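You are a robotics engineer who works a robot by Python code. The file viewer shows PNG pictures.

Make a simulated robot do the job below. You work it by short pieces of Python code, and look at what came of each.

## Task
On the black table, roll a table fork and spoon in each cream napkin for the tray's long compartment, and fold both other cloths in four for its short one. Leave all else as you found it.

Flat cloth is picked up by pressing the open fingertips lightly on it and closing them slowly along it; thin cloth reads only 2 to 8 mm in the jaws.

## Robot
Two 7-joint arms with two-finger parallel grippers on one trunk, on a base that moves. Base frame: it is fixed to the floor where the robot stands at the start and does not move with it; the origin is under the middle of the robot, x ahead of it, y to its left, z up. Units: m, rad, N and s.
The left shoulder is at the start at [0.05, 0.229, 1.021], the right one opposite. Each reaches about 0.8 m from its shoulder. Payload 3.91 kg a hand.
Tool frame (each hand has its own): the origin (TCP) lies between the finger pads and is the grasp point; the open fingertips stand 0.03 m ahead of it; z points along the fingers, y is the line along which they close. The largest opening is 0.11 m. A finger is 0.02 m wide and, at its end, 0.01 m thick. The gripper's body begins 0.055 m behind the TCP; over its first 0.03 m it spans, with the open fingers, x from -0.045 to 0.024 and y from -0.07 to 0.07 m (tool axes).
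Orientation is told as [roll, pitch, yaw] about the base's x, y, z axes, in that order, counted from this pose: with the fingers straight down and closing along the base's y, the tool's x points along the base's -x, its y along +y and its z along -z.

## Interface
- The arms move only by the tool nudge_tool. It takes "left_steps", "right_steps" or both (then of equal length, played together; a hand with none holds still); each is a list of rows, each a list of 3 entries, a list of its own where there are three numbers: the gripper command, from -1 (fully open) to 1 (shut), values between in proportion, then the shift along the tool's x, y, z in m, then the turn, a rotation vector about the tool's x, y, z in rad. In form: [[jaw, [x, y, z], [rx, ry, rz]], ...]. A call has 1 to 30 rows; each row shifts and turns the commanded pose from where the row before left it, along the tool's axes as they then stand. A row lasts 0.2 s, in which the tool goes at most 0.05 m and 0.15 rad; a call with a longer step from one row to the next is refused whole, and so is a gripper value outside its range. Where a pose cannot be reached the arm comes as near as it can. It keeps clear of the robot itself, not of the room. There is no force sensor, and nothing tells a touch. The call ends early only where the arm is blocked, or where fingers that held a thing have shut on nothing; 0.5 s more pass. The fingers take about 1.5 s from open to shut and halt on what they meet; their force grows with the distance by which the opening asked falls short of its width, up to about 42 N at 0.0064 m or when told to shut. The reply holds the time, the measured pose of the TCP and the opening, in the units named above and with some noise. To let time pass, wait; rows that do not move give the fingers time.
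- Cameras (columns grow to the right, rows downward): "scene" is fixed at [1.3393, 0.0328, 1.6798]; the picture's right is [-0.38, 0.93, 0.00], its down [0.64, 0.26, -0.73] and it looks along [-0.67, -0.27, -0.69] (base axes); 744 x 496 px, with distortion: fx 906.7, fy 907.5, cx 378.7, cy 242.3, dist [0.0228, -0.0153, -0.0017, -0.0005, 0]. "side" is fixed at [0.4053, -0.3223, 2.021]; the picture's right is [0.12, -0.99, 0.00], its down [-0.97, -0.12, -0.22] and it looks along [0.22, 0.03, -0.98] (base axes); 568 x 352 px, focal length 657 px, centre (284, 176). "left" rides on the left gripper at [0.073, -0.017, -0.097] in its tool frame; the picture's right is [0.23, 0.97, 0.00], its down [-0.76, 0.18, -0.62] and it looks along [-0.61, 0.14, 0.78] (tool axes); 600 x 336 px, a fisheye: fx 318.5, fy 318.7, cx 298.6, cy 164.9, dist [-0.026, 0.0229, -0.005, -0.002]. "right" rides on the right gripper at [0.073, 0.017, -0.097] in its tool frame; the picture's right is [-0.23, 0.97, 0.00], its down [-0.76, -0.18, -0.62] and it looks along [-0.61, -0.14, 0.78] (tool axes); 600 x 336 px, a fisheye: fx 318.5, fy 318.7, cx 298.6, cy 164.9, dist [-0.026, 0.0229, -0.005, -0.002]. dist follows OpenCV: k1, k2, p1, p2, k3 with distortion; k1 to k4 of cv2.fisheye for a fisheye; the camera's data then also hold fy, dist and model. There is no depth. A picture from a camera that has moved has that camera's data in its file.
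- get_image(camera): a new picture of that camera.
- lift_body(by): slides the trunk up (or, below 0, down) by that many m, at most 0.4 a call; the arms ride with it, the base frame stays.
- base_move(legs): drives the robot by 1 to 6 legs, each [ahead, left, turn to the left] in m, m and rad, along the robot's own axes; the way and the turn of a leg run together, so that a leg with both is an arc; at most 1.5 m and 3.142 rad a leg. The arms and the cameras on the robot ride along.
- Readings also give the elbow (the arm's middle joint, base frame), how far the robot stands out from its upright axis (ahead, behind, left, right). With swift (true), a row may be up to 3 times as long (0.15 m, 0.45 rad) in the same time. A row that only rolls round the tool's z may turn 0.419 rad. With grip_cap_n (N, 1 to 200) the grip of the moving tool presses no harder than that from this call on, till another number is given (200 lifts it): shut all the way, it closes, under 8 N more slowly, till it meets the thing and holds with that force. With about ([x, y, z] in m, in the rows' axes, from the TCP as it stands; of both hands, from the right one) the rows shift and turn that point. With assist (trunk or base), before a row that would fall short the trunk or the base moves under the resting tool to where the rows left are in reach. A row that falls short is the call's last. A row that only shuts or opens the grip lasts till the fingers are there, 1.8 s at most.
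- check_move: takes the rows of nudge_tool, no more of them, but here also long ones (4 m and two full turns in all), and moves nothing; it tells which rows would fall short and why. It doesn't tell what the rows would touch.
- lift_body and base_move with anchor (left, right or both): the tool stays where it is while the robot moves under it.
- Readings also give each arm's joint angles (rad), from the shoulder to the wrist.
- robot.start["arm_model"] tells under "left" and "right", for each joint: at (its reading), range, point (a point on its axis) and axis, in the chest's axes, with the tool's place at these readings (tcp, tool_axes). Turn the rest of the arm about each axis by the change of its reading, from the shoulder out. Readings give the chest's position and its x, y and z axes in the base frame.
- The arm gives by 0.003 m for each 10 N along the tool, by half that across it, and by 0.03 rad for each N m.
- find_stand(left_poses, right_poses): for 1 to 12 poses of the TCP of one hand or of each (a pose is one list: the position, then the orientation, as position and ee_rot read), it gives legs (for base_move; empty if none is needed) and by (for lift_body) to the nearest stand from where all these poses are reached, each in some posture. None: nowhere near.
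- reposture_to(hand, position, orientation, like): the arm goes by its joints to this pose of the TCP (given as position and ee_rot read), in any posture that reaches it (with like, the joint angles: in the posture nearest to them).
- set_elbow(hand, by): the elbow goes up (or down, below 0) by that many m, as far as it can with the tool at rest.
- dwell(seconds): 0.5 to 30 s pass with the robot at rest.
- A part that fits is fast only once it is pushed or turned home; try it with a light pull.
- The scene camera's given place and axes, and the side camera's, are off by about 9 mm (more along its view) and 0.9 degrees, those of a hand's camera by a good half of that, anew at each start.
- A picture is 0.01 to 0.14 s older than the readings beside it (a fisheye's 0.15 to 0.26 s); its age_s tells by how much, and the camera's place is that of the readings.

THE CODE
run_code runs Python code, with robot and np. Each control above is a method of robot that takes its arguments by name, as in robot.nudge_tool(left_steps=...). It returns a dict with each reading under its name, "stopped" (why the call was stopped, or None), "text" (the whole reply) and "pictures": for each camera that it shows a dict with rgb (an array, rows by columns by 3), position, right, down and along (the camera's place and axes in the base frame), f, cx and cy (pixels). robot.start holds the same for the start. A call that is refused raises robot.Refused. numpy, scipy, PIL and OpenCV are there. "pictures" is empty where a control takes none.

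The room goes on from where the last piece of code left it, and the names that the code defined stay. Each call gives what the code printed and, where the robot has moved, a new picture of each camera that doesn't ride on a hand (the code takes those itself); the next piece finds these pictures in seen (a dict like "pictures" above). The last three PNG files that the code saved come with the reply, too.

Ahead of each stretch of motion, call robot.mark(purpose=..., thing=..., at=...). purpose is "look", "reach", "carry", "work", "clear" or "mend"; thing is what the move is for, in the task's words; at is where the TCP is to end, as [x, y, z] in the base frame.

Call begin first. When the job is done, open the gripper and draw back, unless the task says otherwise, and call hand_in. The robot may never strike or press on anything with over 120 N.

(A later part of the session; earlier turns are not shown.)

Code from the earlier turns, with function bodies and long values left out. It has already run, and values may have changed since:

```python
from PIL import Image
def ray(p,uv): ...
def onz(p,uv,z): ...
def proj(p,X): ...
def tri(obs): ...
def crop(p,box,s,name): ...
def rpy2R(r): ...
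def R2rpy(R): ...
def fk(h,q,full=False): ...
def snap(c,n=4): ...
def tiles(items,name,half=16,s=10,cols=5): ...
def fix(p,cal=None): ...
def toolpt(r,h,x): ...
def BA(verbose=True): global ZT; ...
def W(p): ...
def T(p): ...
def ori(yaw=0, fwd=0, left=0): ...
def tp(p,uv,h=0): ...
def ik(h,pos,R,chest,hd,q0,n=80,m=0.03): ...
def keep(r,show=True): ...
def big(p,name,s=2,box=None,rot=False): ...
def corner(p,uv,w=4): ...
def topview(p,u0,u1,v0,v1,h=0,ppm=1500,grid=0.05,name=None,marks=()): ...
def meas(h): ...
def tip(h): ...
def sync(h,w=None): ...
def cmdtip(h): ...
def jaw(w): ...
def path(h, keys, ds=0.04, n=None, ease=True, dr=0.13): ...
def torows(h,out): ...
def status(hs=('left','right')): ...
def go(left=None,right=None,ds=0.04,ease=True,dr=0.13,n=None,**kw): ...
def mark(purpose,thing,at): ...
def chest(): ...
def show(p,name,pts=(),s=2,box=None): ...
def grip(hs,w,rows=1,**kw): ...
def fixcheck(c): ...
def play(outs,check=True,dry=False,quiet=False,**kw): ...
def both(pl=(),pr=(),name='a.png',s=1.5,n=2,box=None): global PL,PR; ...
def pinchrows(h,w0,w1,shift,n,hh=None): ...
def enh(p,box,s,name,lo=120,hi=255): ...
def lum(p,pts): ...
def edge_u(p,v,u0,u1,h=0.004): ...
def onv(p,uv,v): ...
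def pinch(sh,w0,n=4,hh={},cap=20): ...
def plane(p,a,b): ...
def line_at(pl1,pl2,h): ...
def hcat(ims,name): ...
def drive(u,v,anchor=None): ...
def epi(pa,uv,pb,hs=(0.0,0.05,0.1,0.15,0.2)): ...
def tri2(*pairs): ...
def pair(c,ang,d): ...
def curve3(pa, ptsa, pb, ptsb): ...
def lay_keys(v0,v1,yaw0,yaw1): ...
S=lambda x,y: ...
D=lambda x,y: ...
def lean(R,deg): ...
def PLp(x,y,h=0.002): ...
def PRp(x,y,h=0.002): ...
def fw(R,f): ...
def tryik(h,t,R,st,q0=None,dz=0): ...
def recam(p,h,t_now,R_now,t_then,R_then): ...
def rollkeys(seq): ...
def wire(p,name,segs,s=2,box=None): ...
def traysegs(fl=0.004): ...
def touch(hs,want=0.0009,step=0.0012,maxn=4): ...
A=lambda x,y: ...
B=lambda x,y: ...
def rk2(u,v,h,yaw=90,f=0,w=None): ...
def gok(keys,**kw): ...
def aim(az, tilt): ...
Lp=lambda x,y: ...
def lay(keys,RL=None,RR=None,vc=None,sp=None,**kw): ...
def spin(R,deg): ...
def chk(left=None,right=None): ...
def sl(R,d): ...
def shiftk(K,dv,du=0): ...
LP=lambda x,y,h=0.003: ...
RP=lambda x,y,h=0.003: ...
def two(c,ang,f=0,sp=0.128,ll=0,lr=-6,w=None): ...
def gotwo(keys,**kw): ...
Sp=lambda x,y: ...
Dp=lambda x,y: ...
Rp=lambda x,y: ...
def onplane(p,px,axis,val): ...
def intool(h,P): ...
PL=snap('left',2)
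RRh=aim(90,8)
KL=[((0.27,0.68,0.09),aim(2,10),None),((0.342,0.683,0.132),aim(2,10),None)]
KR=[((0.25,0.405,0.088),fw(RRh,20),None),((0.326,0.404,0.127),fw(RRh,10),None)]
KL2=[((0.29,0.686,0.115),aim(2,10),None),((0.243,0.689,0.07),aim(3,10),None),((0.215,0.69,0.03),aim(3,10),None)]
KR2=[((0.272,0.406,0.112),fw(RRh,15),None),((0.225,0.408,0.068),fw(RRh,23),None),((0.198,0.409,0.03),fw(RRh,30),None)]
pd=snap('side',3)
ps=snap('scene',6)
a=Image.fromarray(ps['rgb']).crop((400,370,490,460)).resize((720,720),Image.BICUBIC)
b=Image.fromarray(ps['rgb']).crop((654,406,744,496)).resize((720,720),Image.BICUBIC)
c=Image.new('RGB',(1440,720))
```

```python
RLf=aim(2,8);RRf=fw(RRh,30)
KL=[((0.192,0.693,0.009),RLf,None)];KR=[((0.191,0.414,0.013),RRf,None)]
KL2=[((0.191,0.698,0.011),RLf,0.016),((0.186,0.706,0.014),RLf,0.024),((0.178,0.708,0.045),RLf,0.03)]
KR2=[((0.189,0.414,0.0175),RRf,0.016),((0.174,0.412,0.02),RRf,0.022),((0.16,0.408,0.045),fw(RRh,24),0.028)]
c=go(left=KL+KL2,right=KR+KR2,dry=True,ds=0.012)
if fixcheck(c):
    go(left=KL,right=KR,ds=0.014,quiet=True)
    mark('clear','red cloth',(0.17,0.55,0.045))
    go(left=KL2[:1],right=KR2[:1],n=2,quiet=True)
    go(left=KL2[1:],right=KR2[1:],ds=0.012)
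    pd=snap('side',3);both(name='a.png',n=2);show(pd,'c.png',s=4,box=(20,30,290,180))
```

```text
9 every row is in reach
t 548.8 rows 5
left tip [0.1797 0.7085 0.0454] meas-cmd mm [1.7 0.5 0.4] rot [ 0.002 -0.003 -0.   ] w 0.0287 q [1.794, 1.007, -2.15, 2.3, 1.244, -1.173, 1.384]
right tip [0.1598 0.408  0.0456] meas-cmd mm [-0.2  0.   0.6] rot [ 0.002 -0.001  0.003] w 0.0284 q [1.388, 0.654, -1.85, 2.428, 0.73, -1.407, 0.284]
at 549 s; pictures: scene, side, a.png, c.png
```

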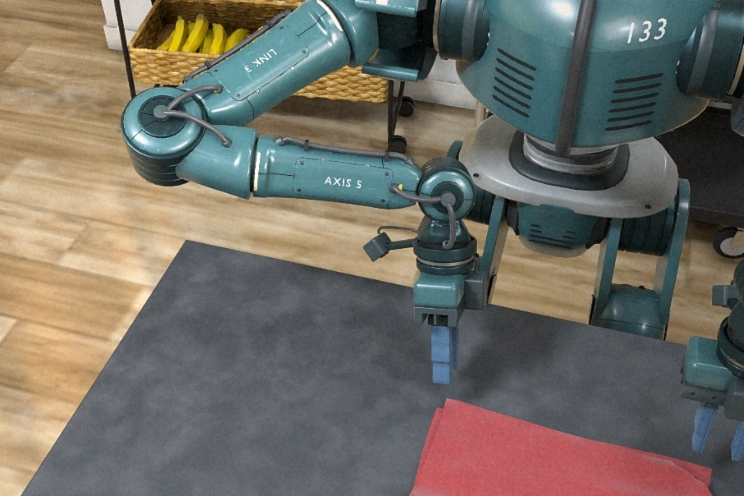

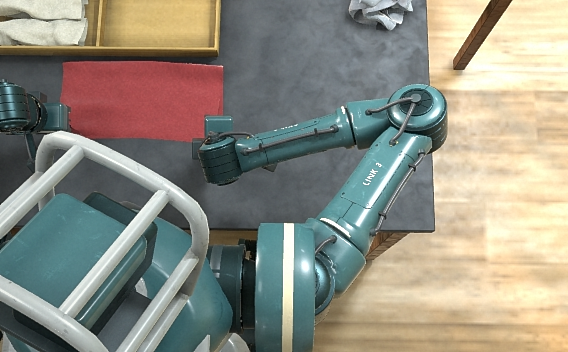

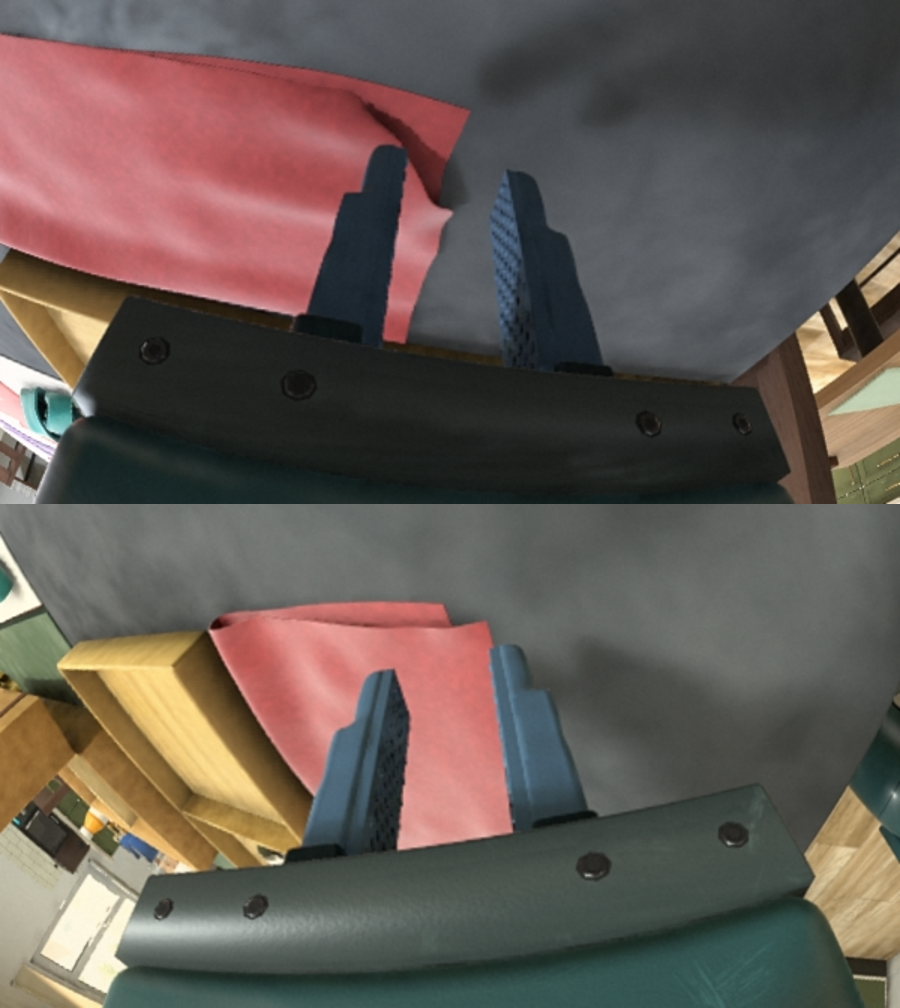

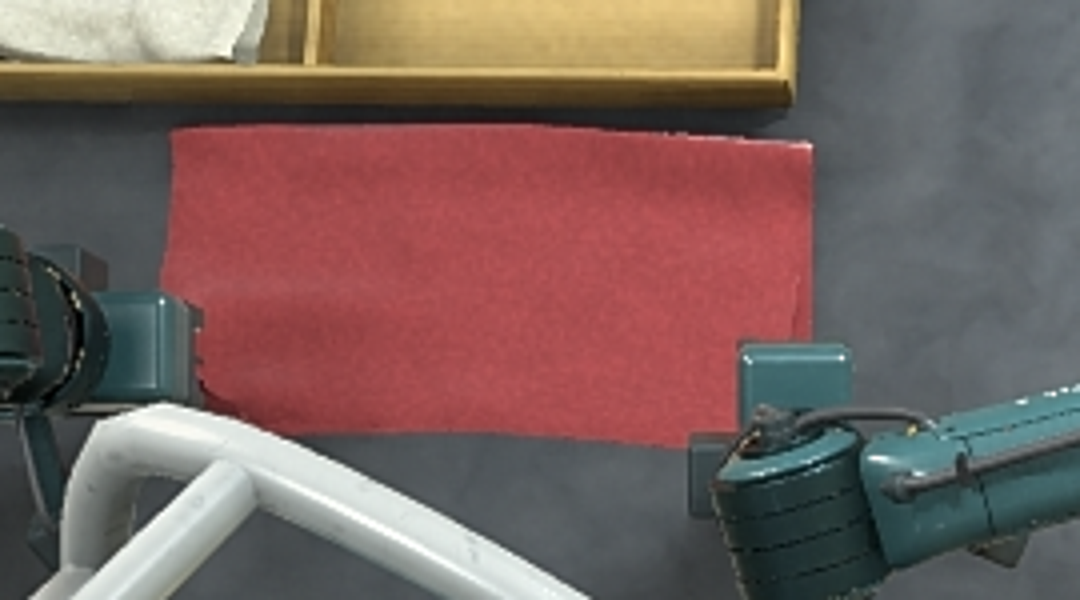

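```python
print('top R',PRp(488,622,0.004),'bottom R',PRp(443,604,0.002),'fold',PRp(210,628,0.007),'L bottom',PLp(470,111))
RLp=ori(0);RRp=ori(180)
mark('reach','red cloth, short end',(0.255,0.444,0.004))
LA=[((0.185,0.62,0.06),ori(0,4),0.04),((0.195,0.50,0.05),RLp,0.05),((0.195,0.444,0.03),RLp,0.05)]
RA=[((0.235,0.40,0.07),fw(ori(120),12),0.04),((0.305,0.43,0.06),ori(160,2),0.05),((0.316,0.444,0.03),RRp,0.05)]
c=go(left=LA,right=RA,dry=True,ds=0.04,dr=0.148)
if fixcheck(c):
    go(left=LA,right=RA,ds=0.04,dr=0.148)
    both(name='a.png',n=2)
```

```text
top R [0.1612 0.4127 0.004 ] bottom R [0.1794 0.4061 0.002 ] fold [0.3274 0.4118 0.007 ] L bottom [0.176  0.7149 0.002 ]
13 every row is in reach
t 551.9 rows 13
left tip [0.1966 0.4448 0.0296] meas-cmd mm [ 1.6  0.8 -0.4] rot [ 0.002 -0.002 -0.   ] w 0.0498 q [1.592, 0.098, -1.908, 1.698, 1.546, -1.237, 1.604]
right tip [0.3151 0.4441 0.0301] meas-cmd mm [-0.9  0.1  0.1] rot [-0.002 -0.     0.002] w 0.0508 q [1.518, 0.286, -1.815, 1.421, 1.559, -1.307, -2.004]
at 552 s; pictures: scene, side, a.png
```

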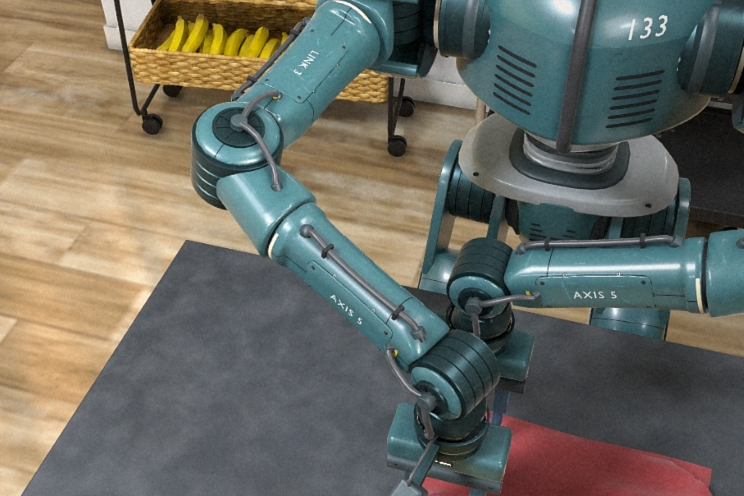

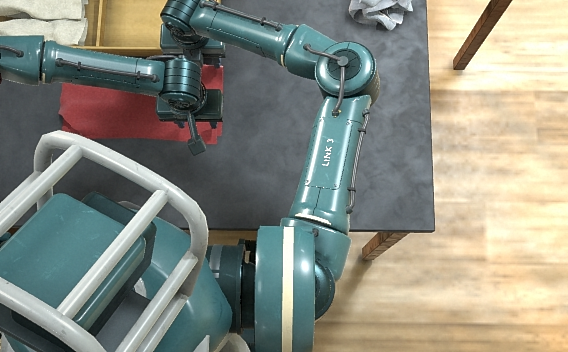

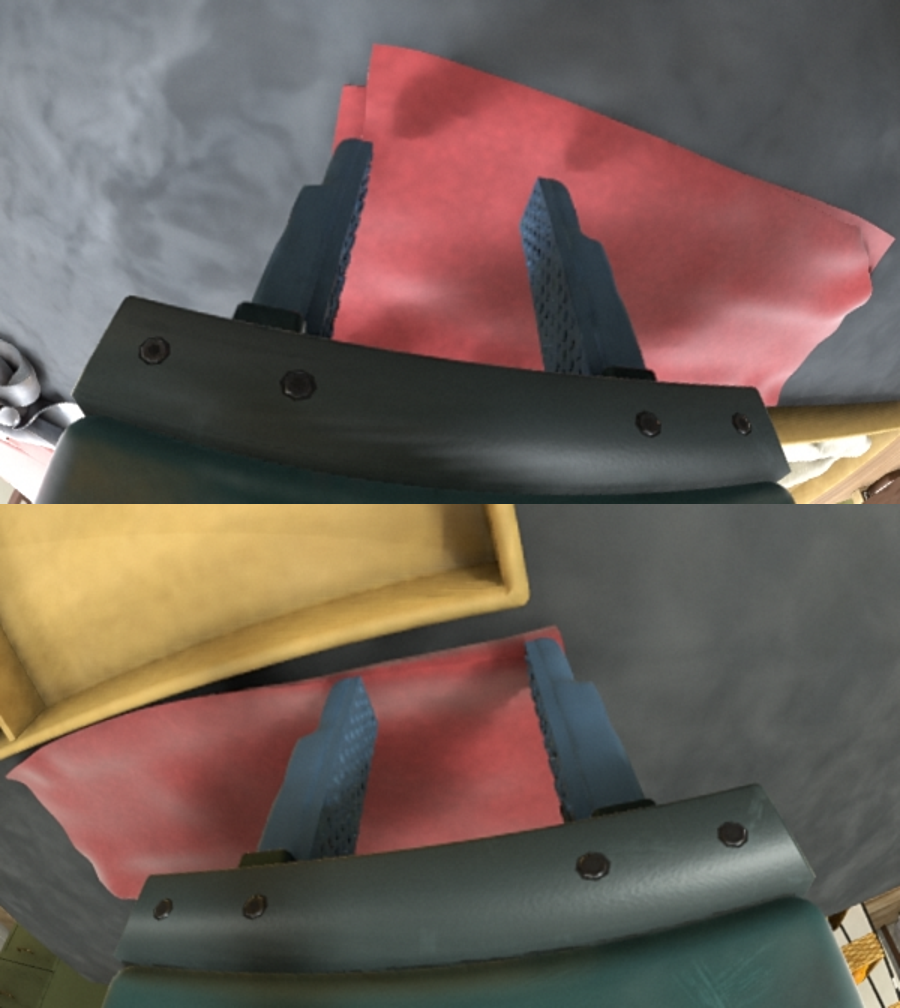

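```python
print(PLp(372,44,0.004),PLp(343,85),PRp(556,626,0.007))
LA=[((0.187,0.446,0.012),RLp,0.05),((0.187,0.446,0.003),RLp,0.05)]
RA=[((0.3205,0.440,0.012),RRp,0.05),((0.3205,0.440,0.004),RRp,0.05)]
go(left=LA,right=RA,n=3)
play({'left':pinchrows('left',0.05,0.0,(0.006,0,0),7),'right':pinchrows('right',0.05,0.0,(-0.007,0,0),7)},grip_cap_n=200)
both(name='a.png',n=2,s=2.5,box=(100,20,500,220))
```

```text
[0.1639 0.4122 0.004 ] [0.1807 0.4046 0.002 ] [0.3169 0.4057 0.007 ]
t 553.1 rows 3
left tip [0.1893 0.4462 0.0048] meas-cmd mm [2.3 0.2 1.8] rot [-0.002 -0.003 -0.001] w 0.0498 q [1.546, 0.093, -1.943, 1.7, 1.491, -1.203, 1.63]
right tip [0.3201 0.4403 0.0052] meas-cmd mm [-0.4  0.3  1.2] rot [-0.002 -0.     0.002] w 0.0479 q [1.471, 0.276, -1.829, 1.372, 1.531, -1.276, -2.03]
t 561.8 rows 7
left tip [0.1954 0.4461 0.0049] meas-cmd mm [2.4 0.1 1.9] rot [-0.003 -0.007 -0.002] w 0.003 q [1.543, 0.094, -1.937, 1.682, 1.492, -1.204, 1.609]
right tip [0.3134 0.4405 0.0052] meas-cmd mm [-0.1  0.5  1.2] rot [ 0.004 -0.003 -0.006] w 0.0023 q [1.473, 0.291, -1.829, 1.41, 1.52, -1.271, -2.002]
at 562 s; pictures: scene, side, a.png
```

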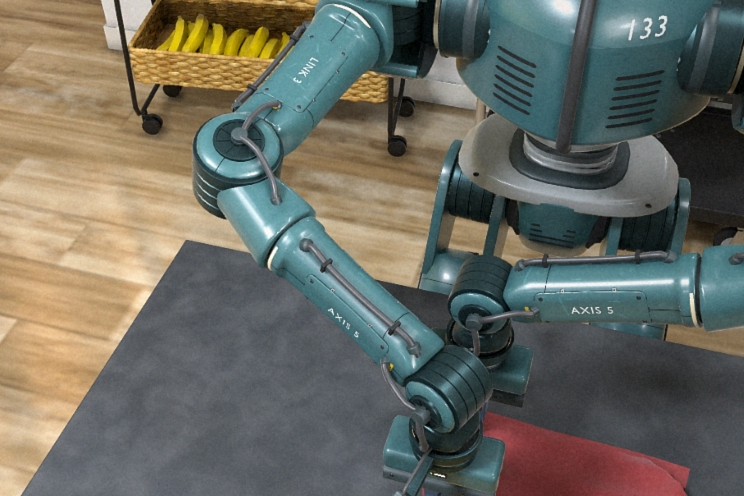

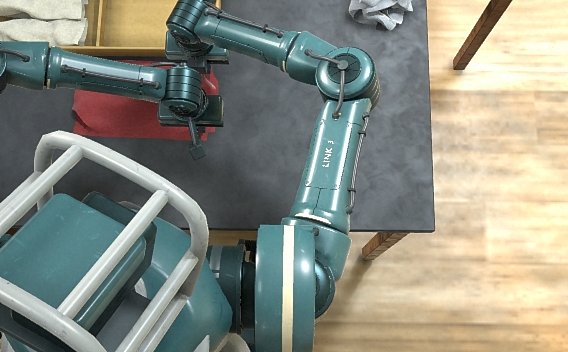

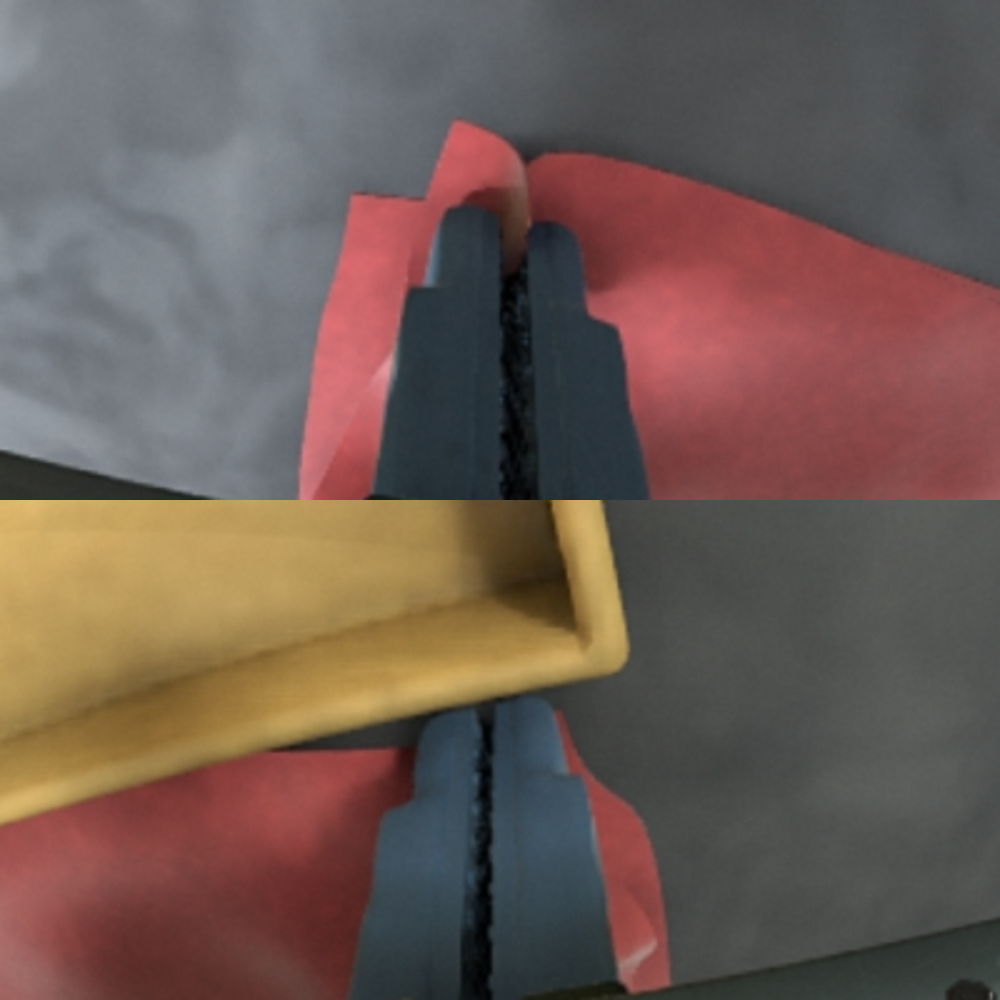

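```python
print(LP(351,196,0.002))
mark('carry','red cloth',(0.26,0.53,0.31))
K=[((0.251,0.46,0.05),180,0,0.121,0,0),((0.243,0.55,0.165),172,0,0.122,0,0),((0.24,0.595,0.265),148,0,0.122,-2,-2),((0.26,0.535,0.305),90,8,0.122,-3,-3)]
c=gotwo(K,dry=True,ds=0.035,dr=0.13)
if fixcheck(c):
    gotwo(K,ds=0.035,dr=0.13)
    keep(robot.dwell(seconds=0.5),False)
    both(name='a.png',n=1);ps=snap('scene',1);show(ps,'b.png',s=3.4,box=(420,200,744,496))
```

```text
[0.1893 0.4172 0.002 ]
19 every row is in reach
t 566.2 rows 19
left tip [0.2618 0.5967 0.3049] meas-cmd mm [ 1.8  0.7 -0.1] rot [ 0.001 -0.005  0.004] w 0.003 q [1.96, 0.611, -1.484, 1.798, 1.838, -1.696, -0.344]
right tip [0.2591 0.4741 0.3047] meas-cmd mm [-0.9  0.1 -0.3] rot [-0.001 -0.     0.003] w 0.002 q [2.068, 0.326, -1.616, 1.641, 1.927, -1.567, -0.26]
at 567 s; pictures: scene, side, a.png, b.png
```

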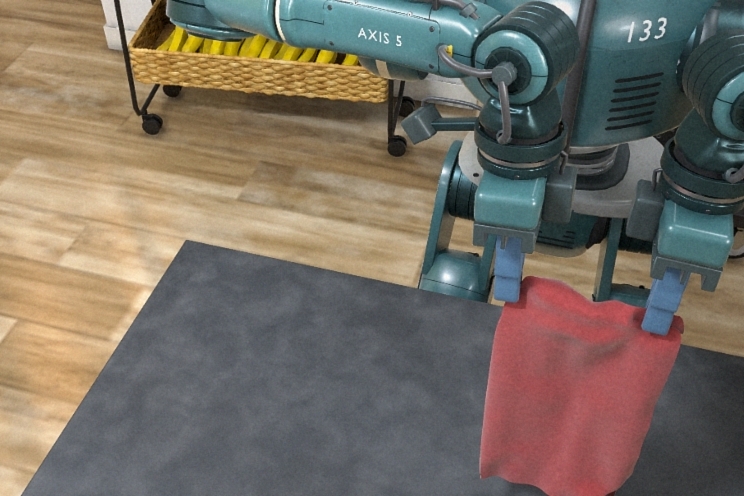

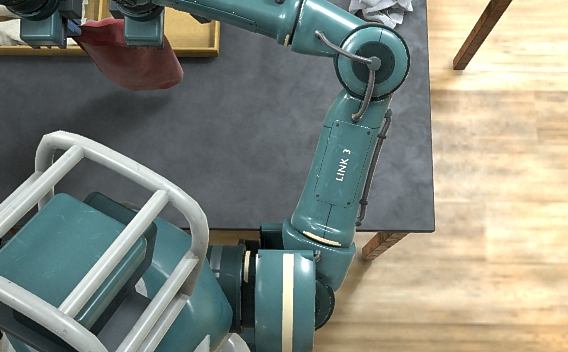

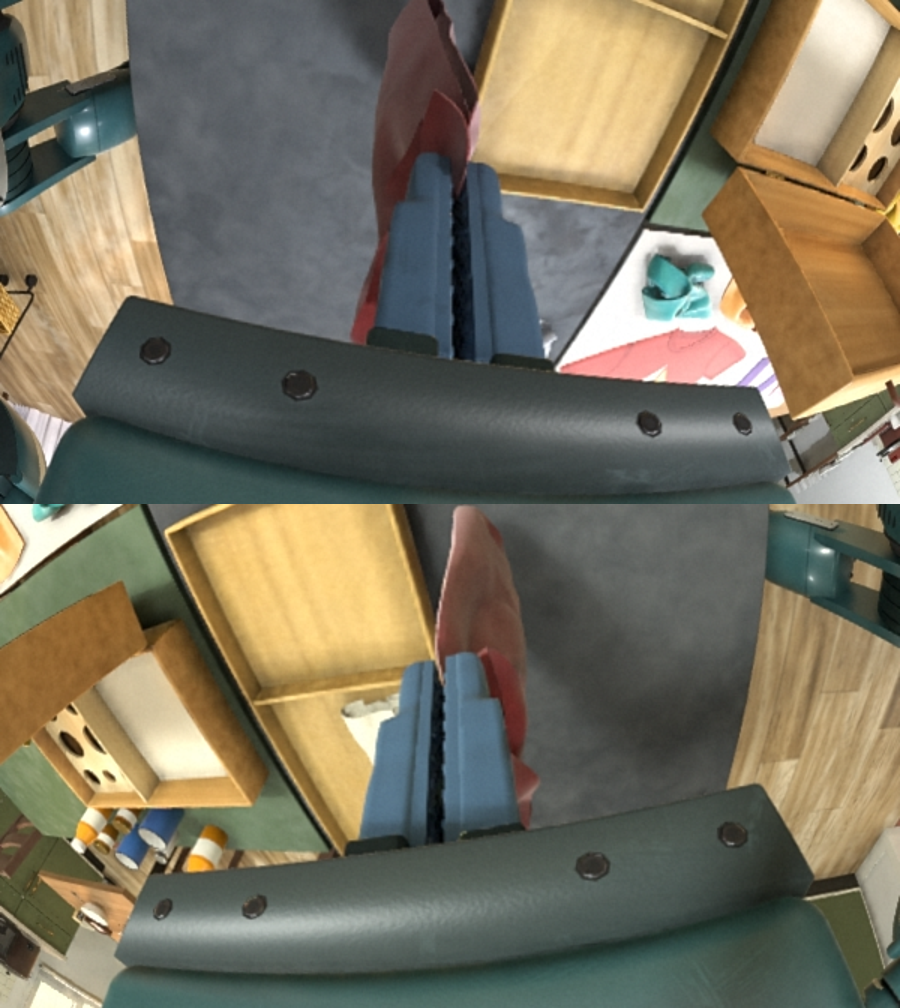

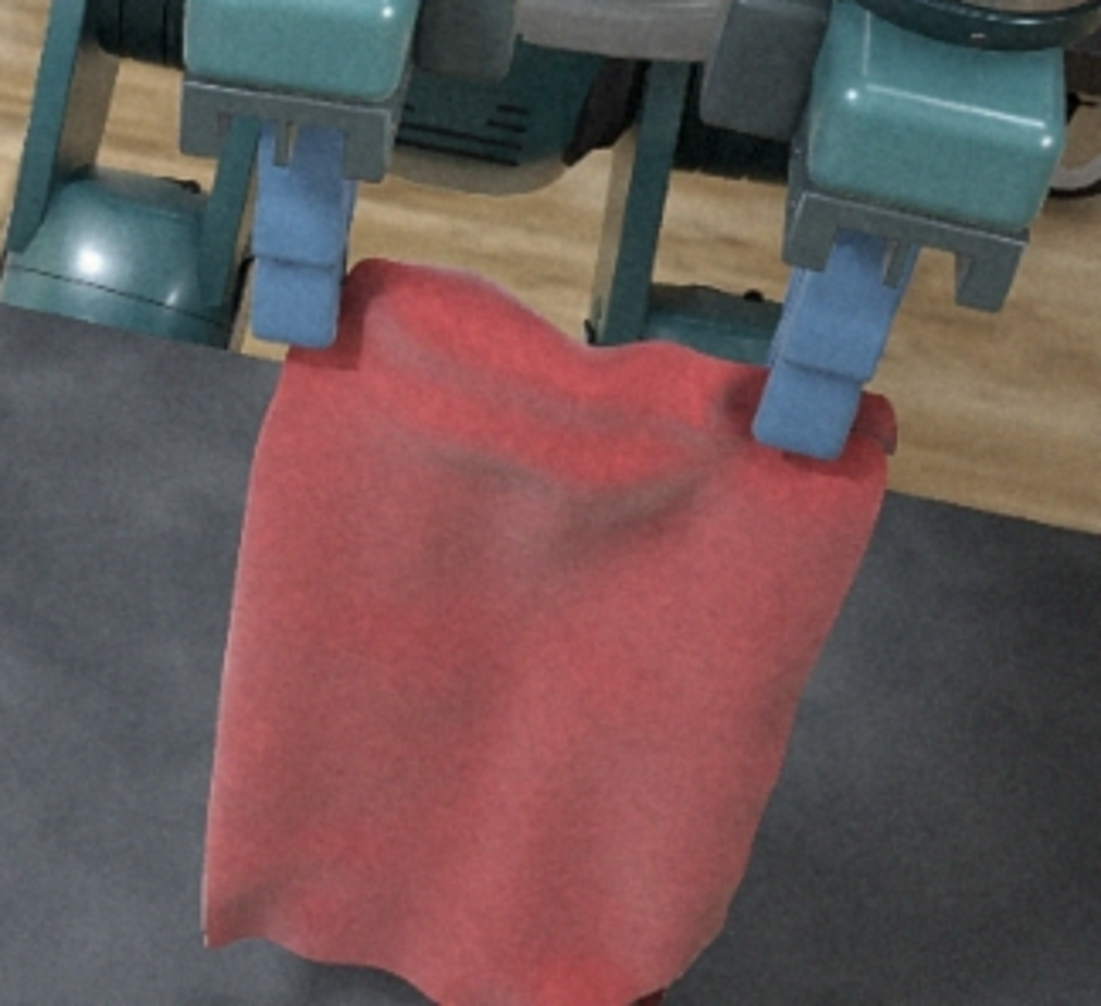

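```python
ps=snap('scene',4);pd=snap('side',4);PL=snap('left',3);PR=snap('right',3)
show(ps,'b.png',s=6,box=(460,400,660,496));show(pd,'c.png',s=8,box=(60,10,200,100));show(PL,'a.png',s=7,box=(220,0,350,140))
```

```text
at 567 s; pictures: b.png, c.png, a.png
```

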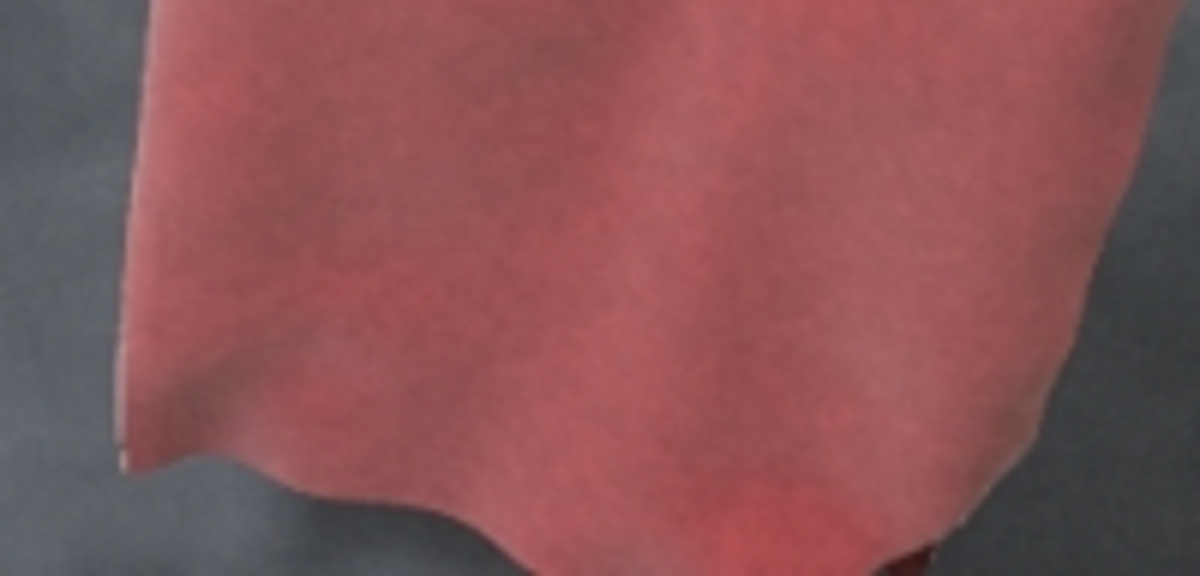

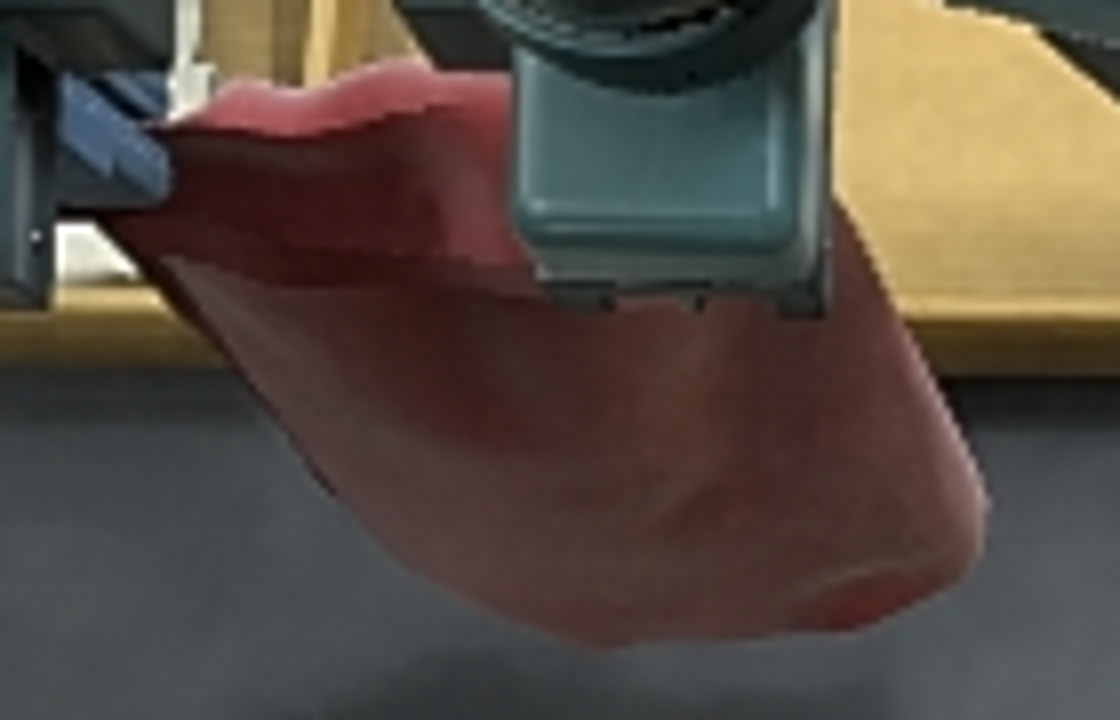

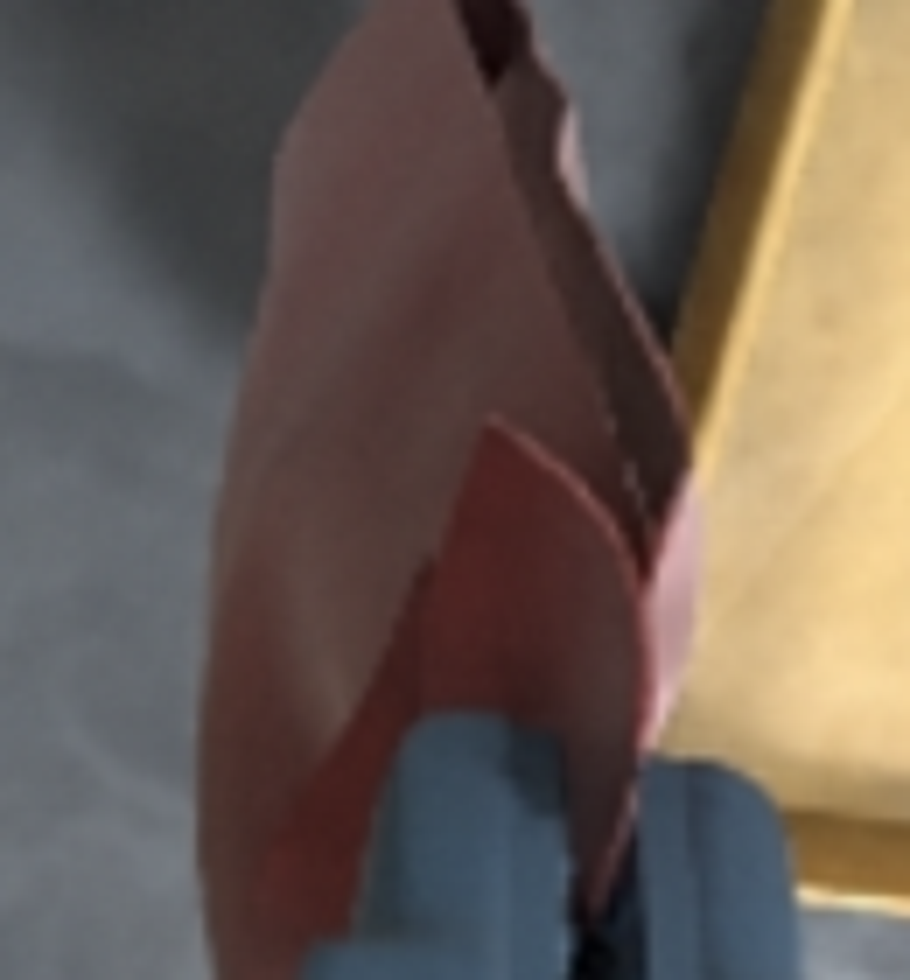

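```python
mark('mend','red cloth, tucked corner',(0.22,0.52,0.25))
def tilt2(u,vc,hl,ang=15,f=4,sp=0.122):
    a=np.radians(ang)
    pl=(u,vc+sp/2*np.cos(a),hl);pr=(u,vc-sp/2*np.cos(a),hl+sp*np.sin(a))
    return (pl,sl(fw(lean(ori(-90),-3),f),-ang*0.6),None),(pr,sl(fw(lean(ori(90),-3),f),-ang*0.6),None)
kl,kr=tilt2(0.175,0.525,0.258)
c=go(left=[kl],right=[kr],dry=True,ds=0.016)
if fixcheck(c):
    go(left=[kl],right=[kr],ds=0.016)
    keep(robot.dwell(seconds=0.5),False)
    ps=snap('scene',1);show(ps,'b.png',s=5,box=(470,330,700,496));PL=snap('left',1);show(PL,'a.png',s=7,box=(220,0,350,140))
```

```text
8 every row is in reach
t 569.2 rows 8
left tip [0.1765 0.5841 0.2576] meas-cmd mm [ 1.5  0.2 -0.4] rot [ 0.    -0.     0.002] w 0.003 q [1.878, 0.773, -1.445, 2.152, 1.906, -1.51, -0.141]
right tip [0.1748 0.4667 0.2891] meas-cmd mm [-0.2  0.7 -0.5] rot [-0.003 -0.001  0.001] w 0.002 q [2.129, 0.284, -1.613, 1.84, 2.044, -1.649, -0.047]
at 571 s; pictures: scene, side, b.png, a.png
```

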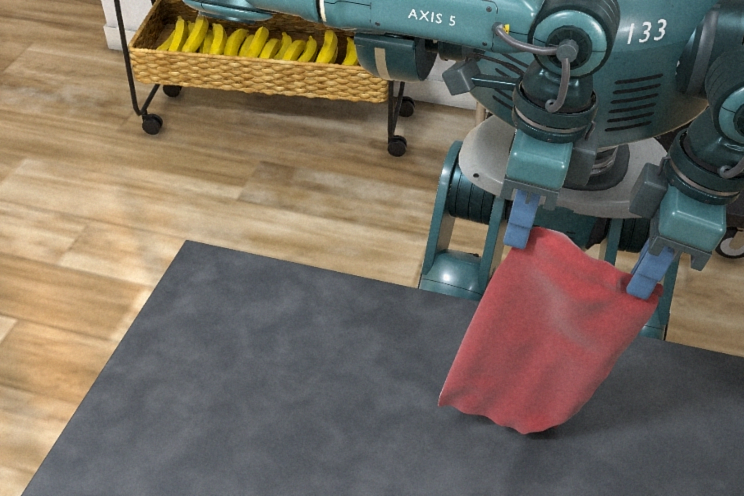

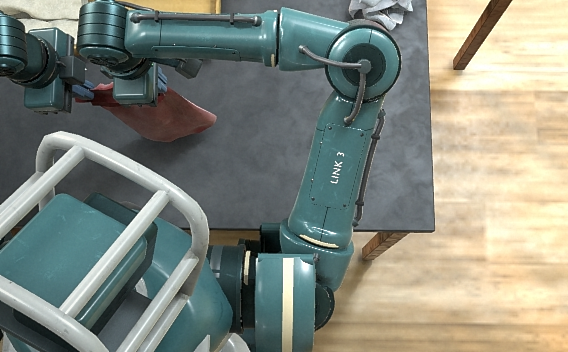

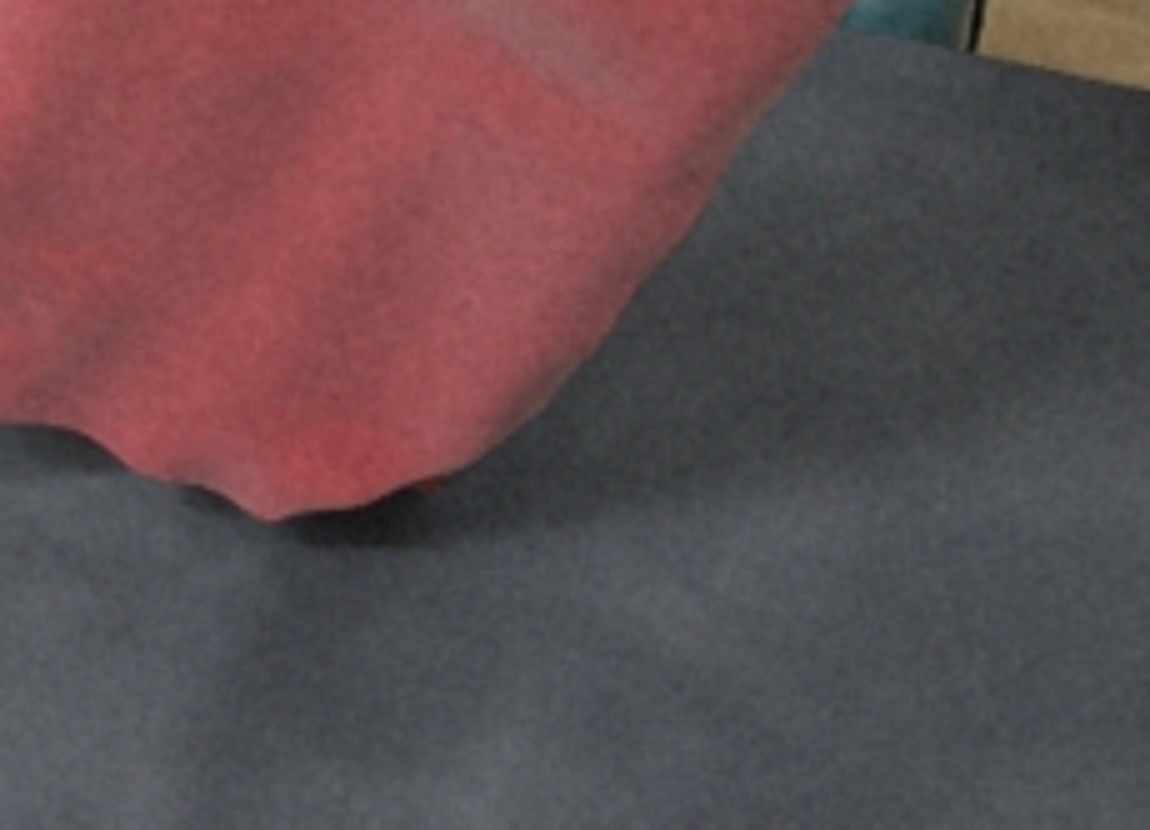

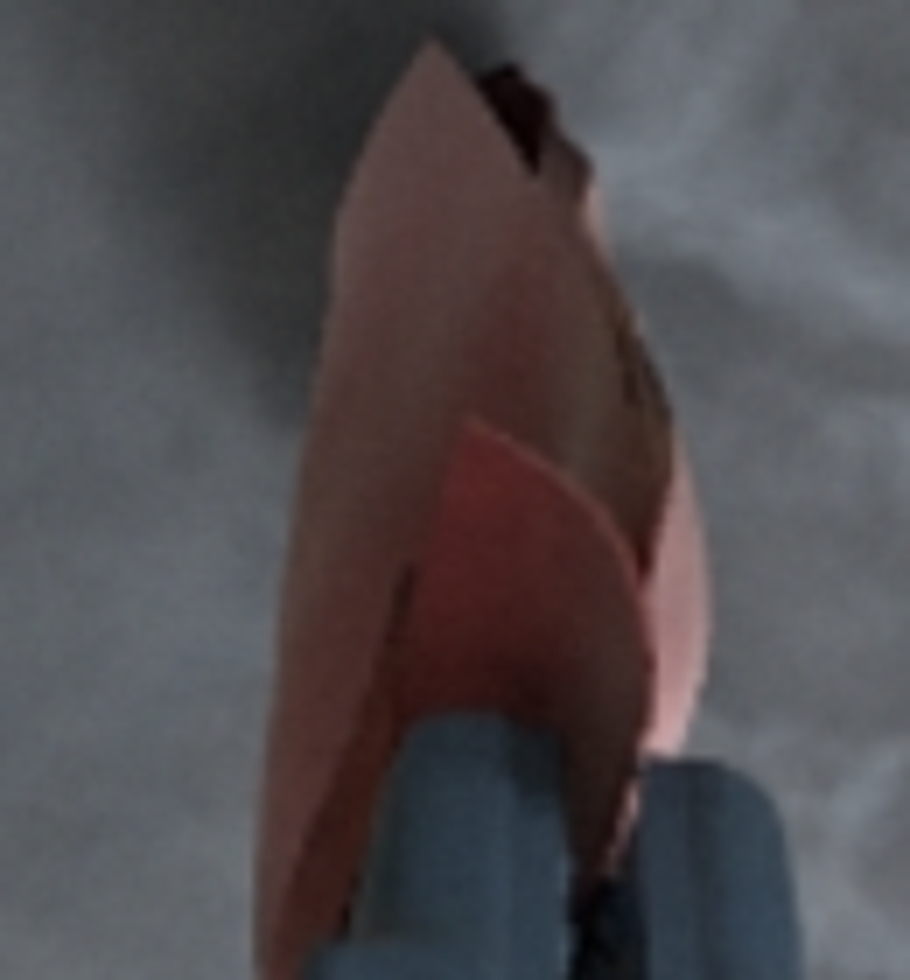

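```python
print(tri2((PL,(220+432/7,37/7)),(ps,(470+440/5,330+487/5))))
print(tri2((PL,(220+590/7,175/7)),(ps,(470+270/5,330+520/5))))
print(tri2((PL,(220+510/7,63/7)),(ps,(470+470/5,330+465/5))))
```

```text
(array([0.1739, 0.5423, 0.0113]), [0.0012, 0.0012])
(array([0.2016, 0.5147, 0.0145]), [0.008, 0.008])
(array([0.1843, 0.5484, 0.035 ]), [0.0003, 0.0003])
at 571 s; pictures: none, as the robot has not moved
```

```python
kl,kr=tilt2(0.178,0.53,0.222,ang=12)
go(left=[kl],right=[kr],ds=0.012)
ps=snap('scene',1);show(ps,'b.png',s=5,box=(440,330,700,496));PL=snap('left',1);show(PL,'a.png',s=6,box=(200,0,380,140));pd=snap('side',2);show(pd,'c.png',s=7,box=(80,70,230,170))
```

```text
t 572.1 rows 5
left tip [0.1799 0.5903 0.2217] meas-cmd mm [ 1.9  0.7 -0.3] rot [-0.    -0.002  0.   ] w 0.003 q [1.812, 0.784, -1.501, 2.187, 1.806, -1.48, -0.143]
right tip [0.1775 0.4707 0.2473] meas-cmd mm [-0.5  0.4 -0.1] rot [-0.002  0.003  0.001] w 0.002 q [2.063, 0.293, -1.67, 1.901, 1.965, -1.543, -0.016]
at 572 s; pictures: scene, side, b.png, a.png, c.png
```

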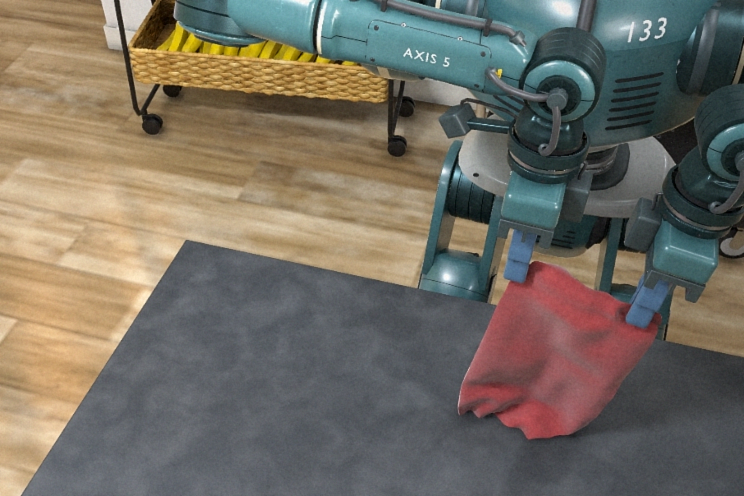

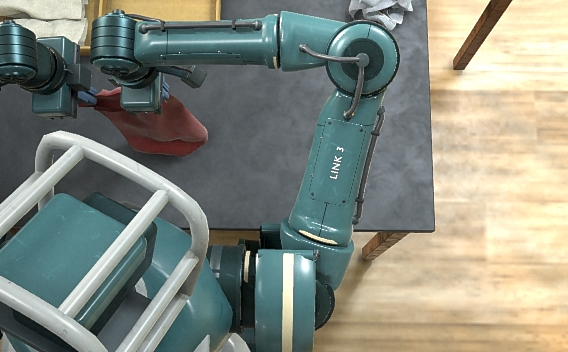

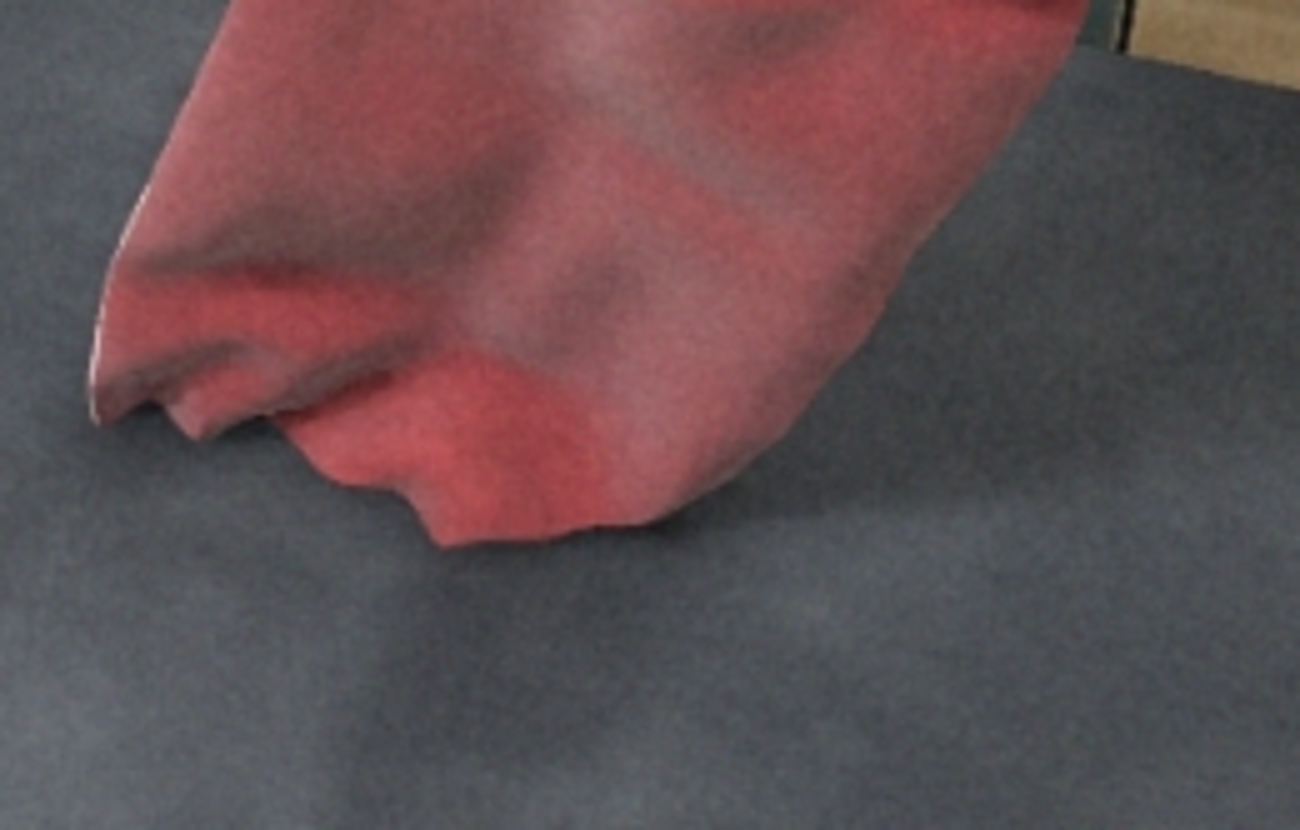

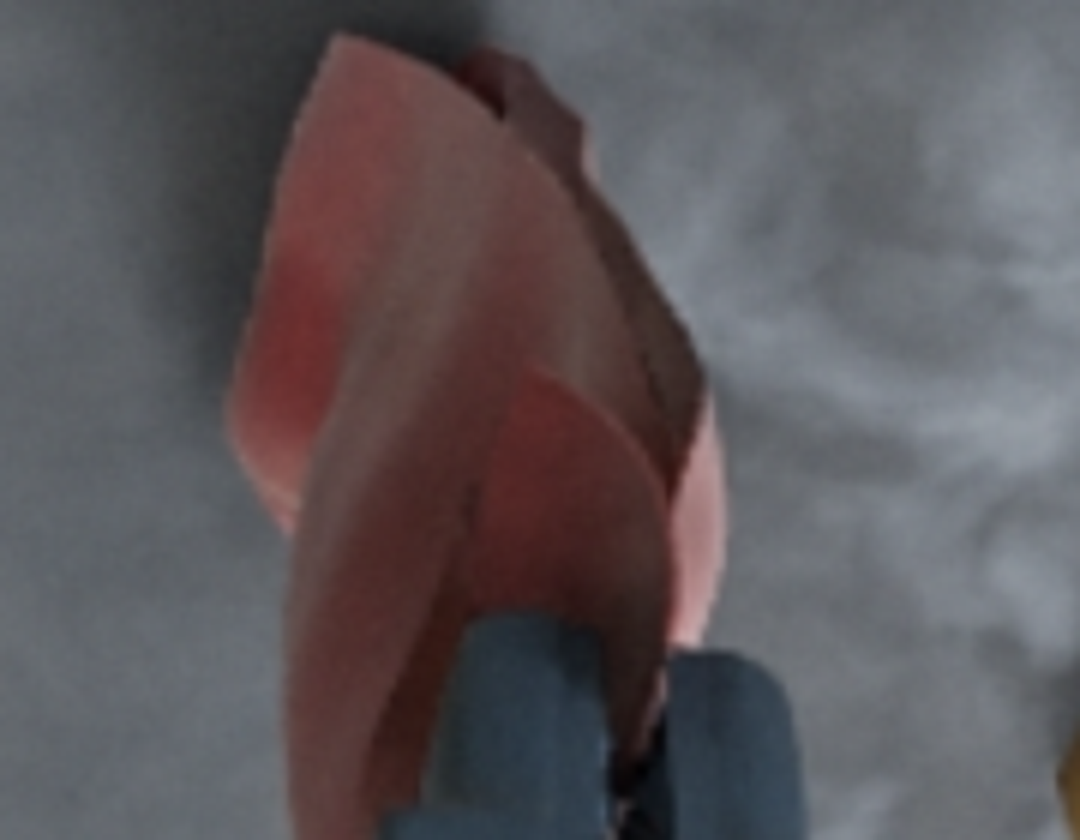

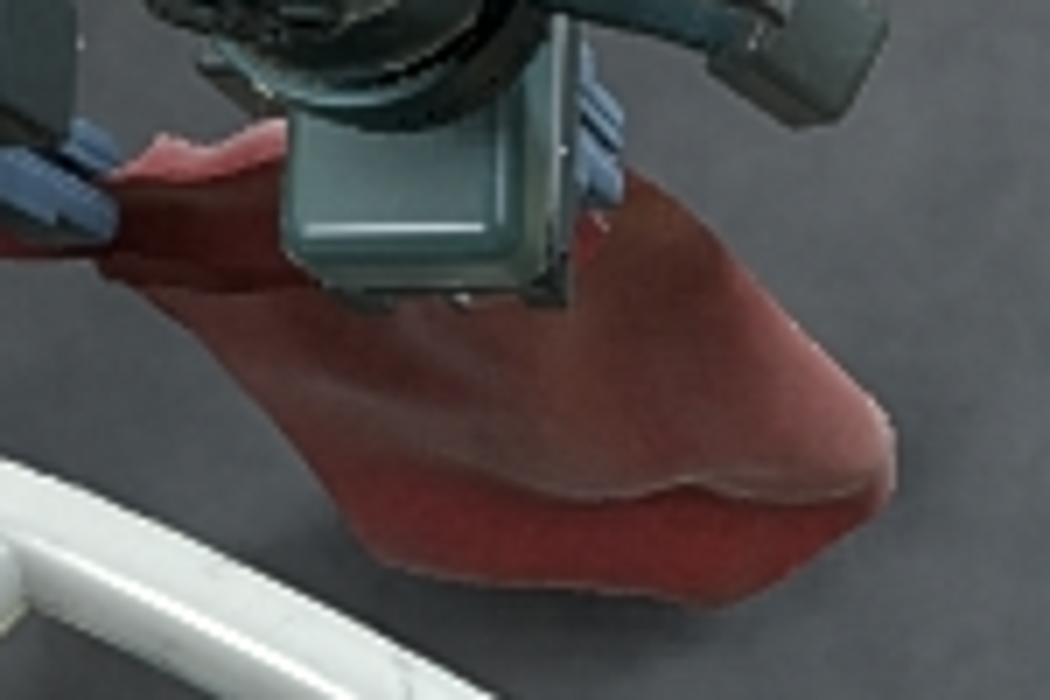

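```python
k1=tilt2(0.21,0.53,0.238,ang=10);k2=tilt2(0.22,0.53,0.285,ang=0)
go(left=[k1[0],k2[0]],right=[k1[1],k2[1]],ds=0.016)
keep(robot.dwell(seconds=0.5),False)
ps=snap('scene',1);show(ps,'b.png',s=5,box=(440,330,700,496));PL=snap('left',1);show(PL,'a.png',s=6,box=(200,0,380,140));pd=snap('side',2);show(pd,'c.png',s=7,box=(60,40,210,140))
```

```text
t 574.4 rows 7
left tip [0.2214 0.5918 0.2854] meas-cmd mm [1.4 0.8 0.4] rot [-0.004 -0.004 -0.004] w 0.003 q [1.943, 0.637, -1.482, 1.916, 1.904, -1.682, -0.251]
right tip [0.2197 0.4695 0.2843] meas-cmd mm [-0.3  0.5 -0.7] rot [-0.002  0.002  0.001] w 0.002 q [2.046, 0.367, -1.604, 1.77, 1.974, -1.557, -0.169]
at 575 s; pictures: scene, side, b.png, a.png, c.png
```

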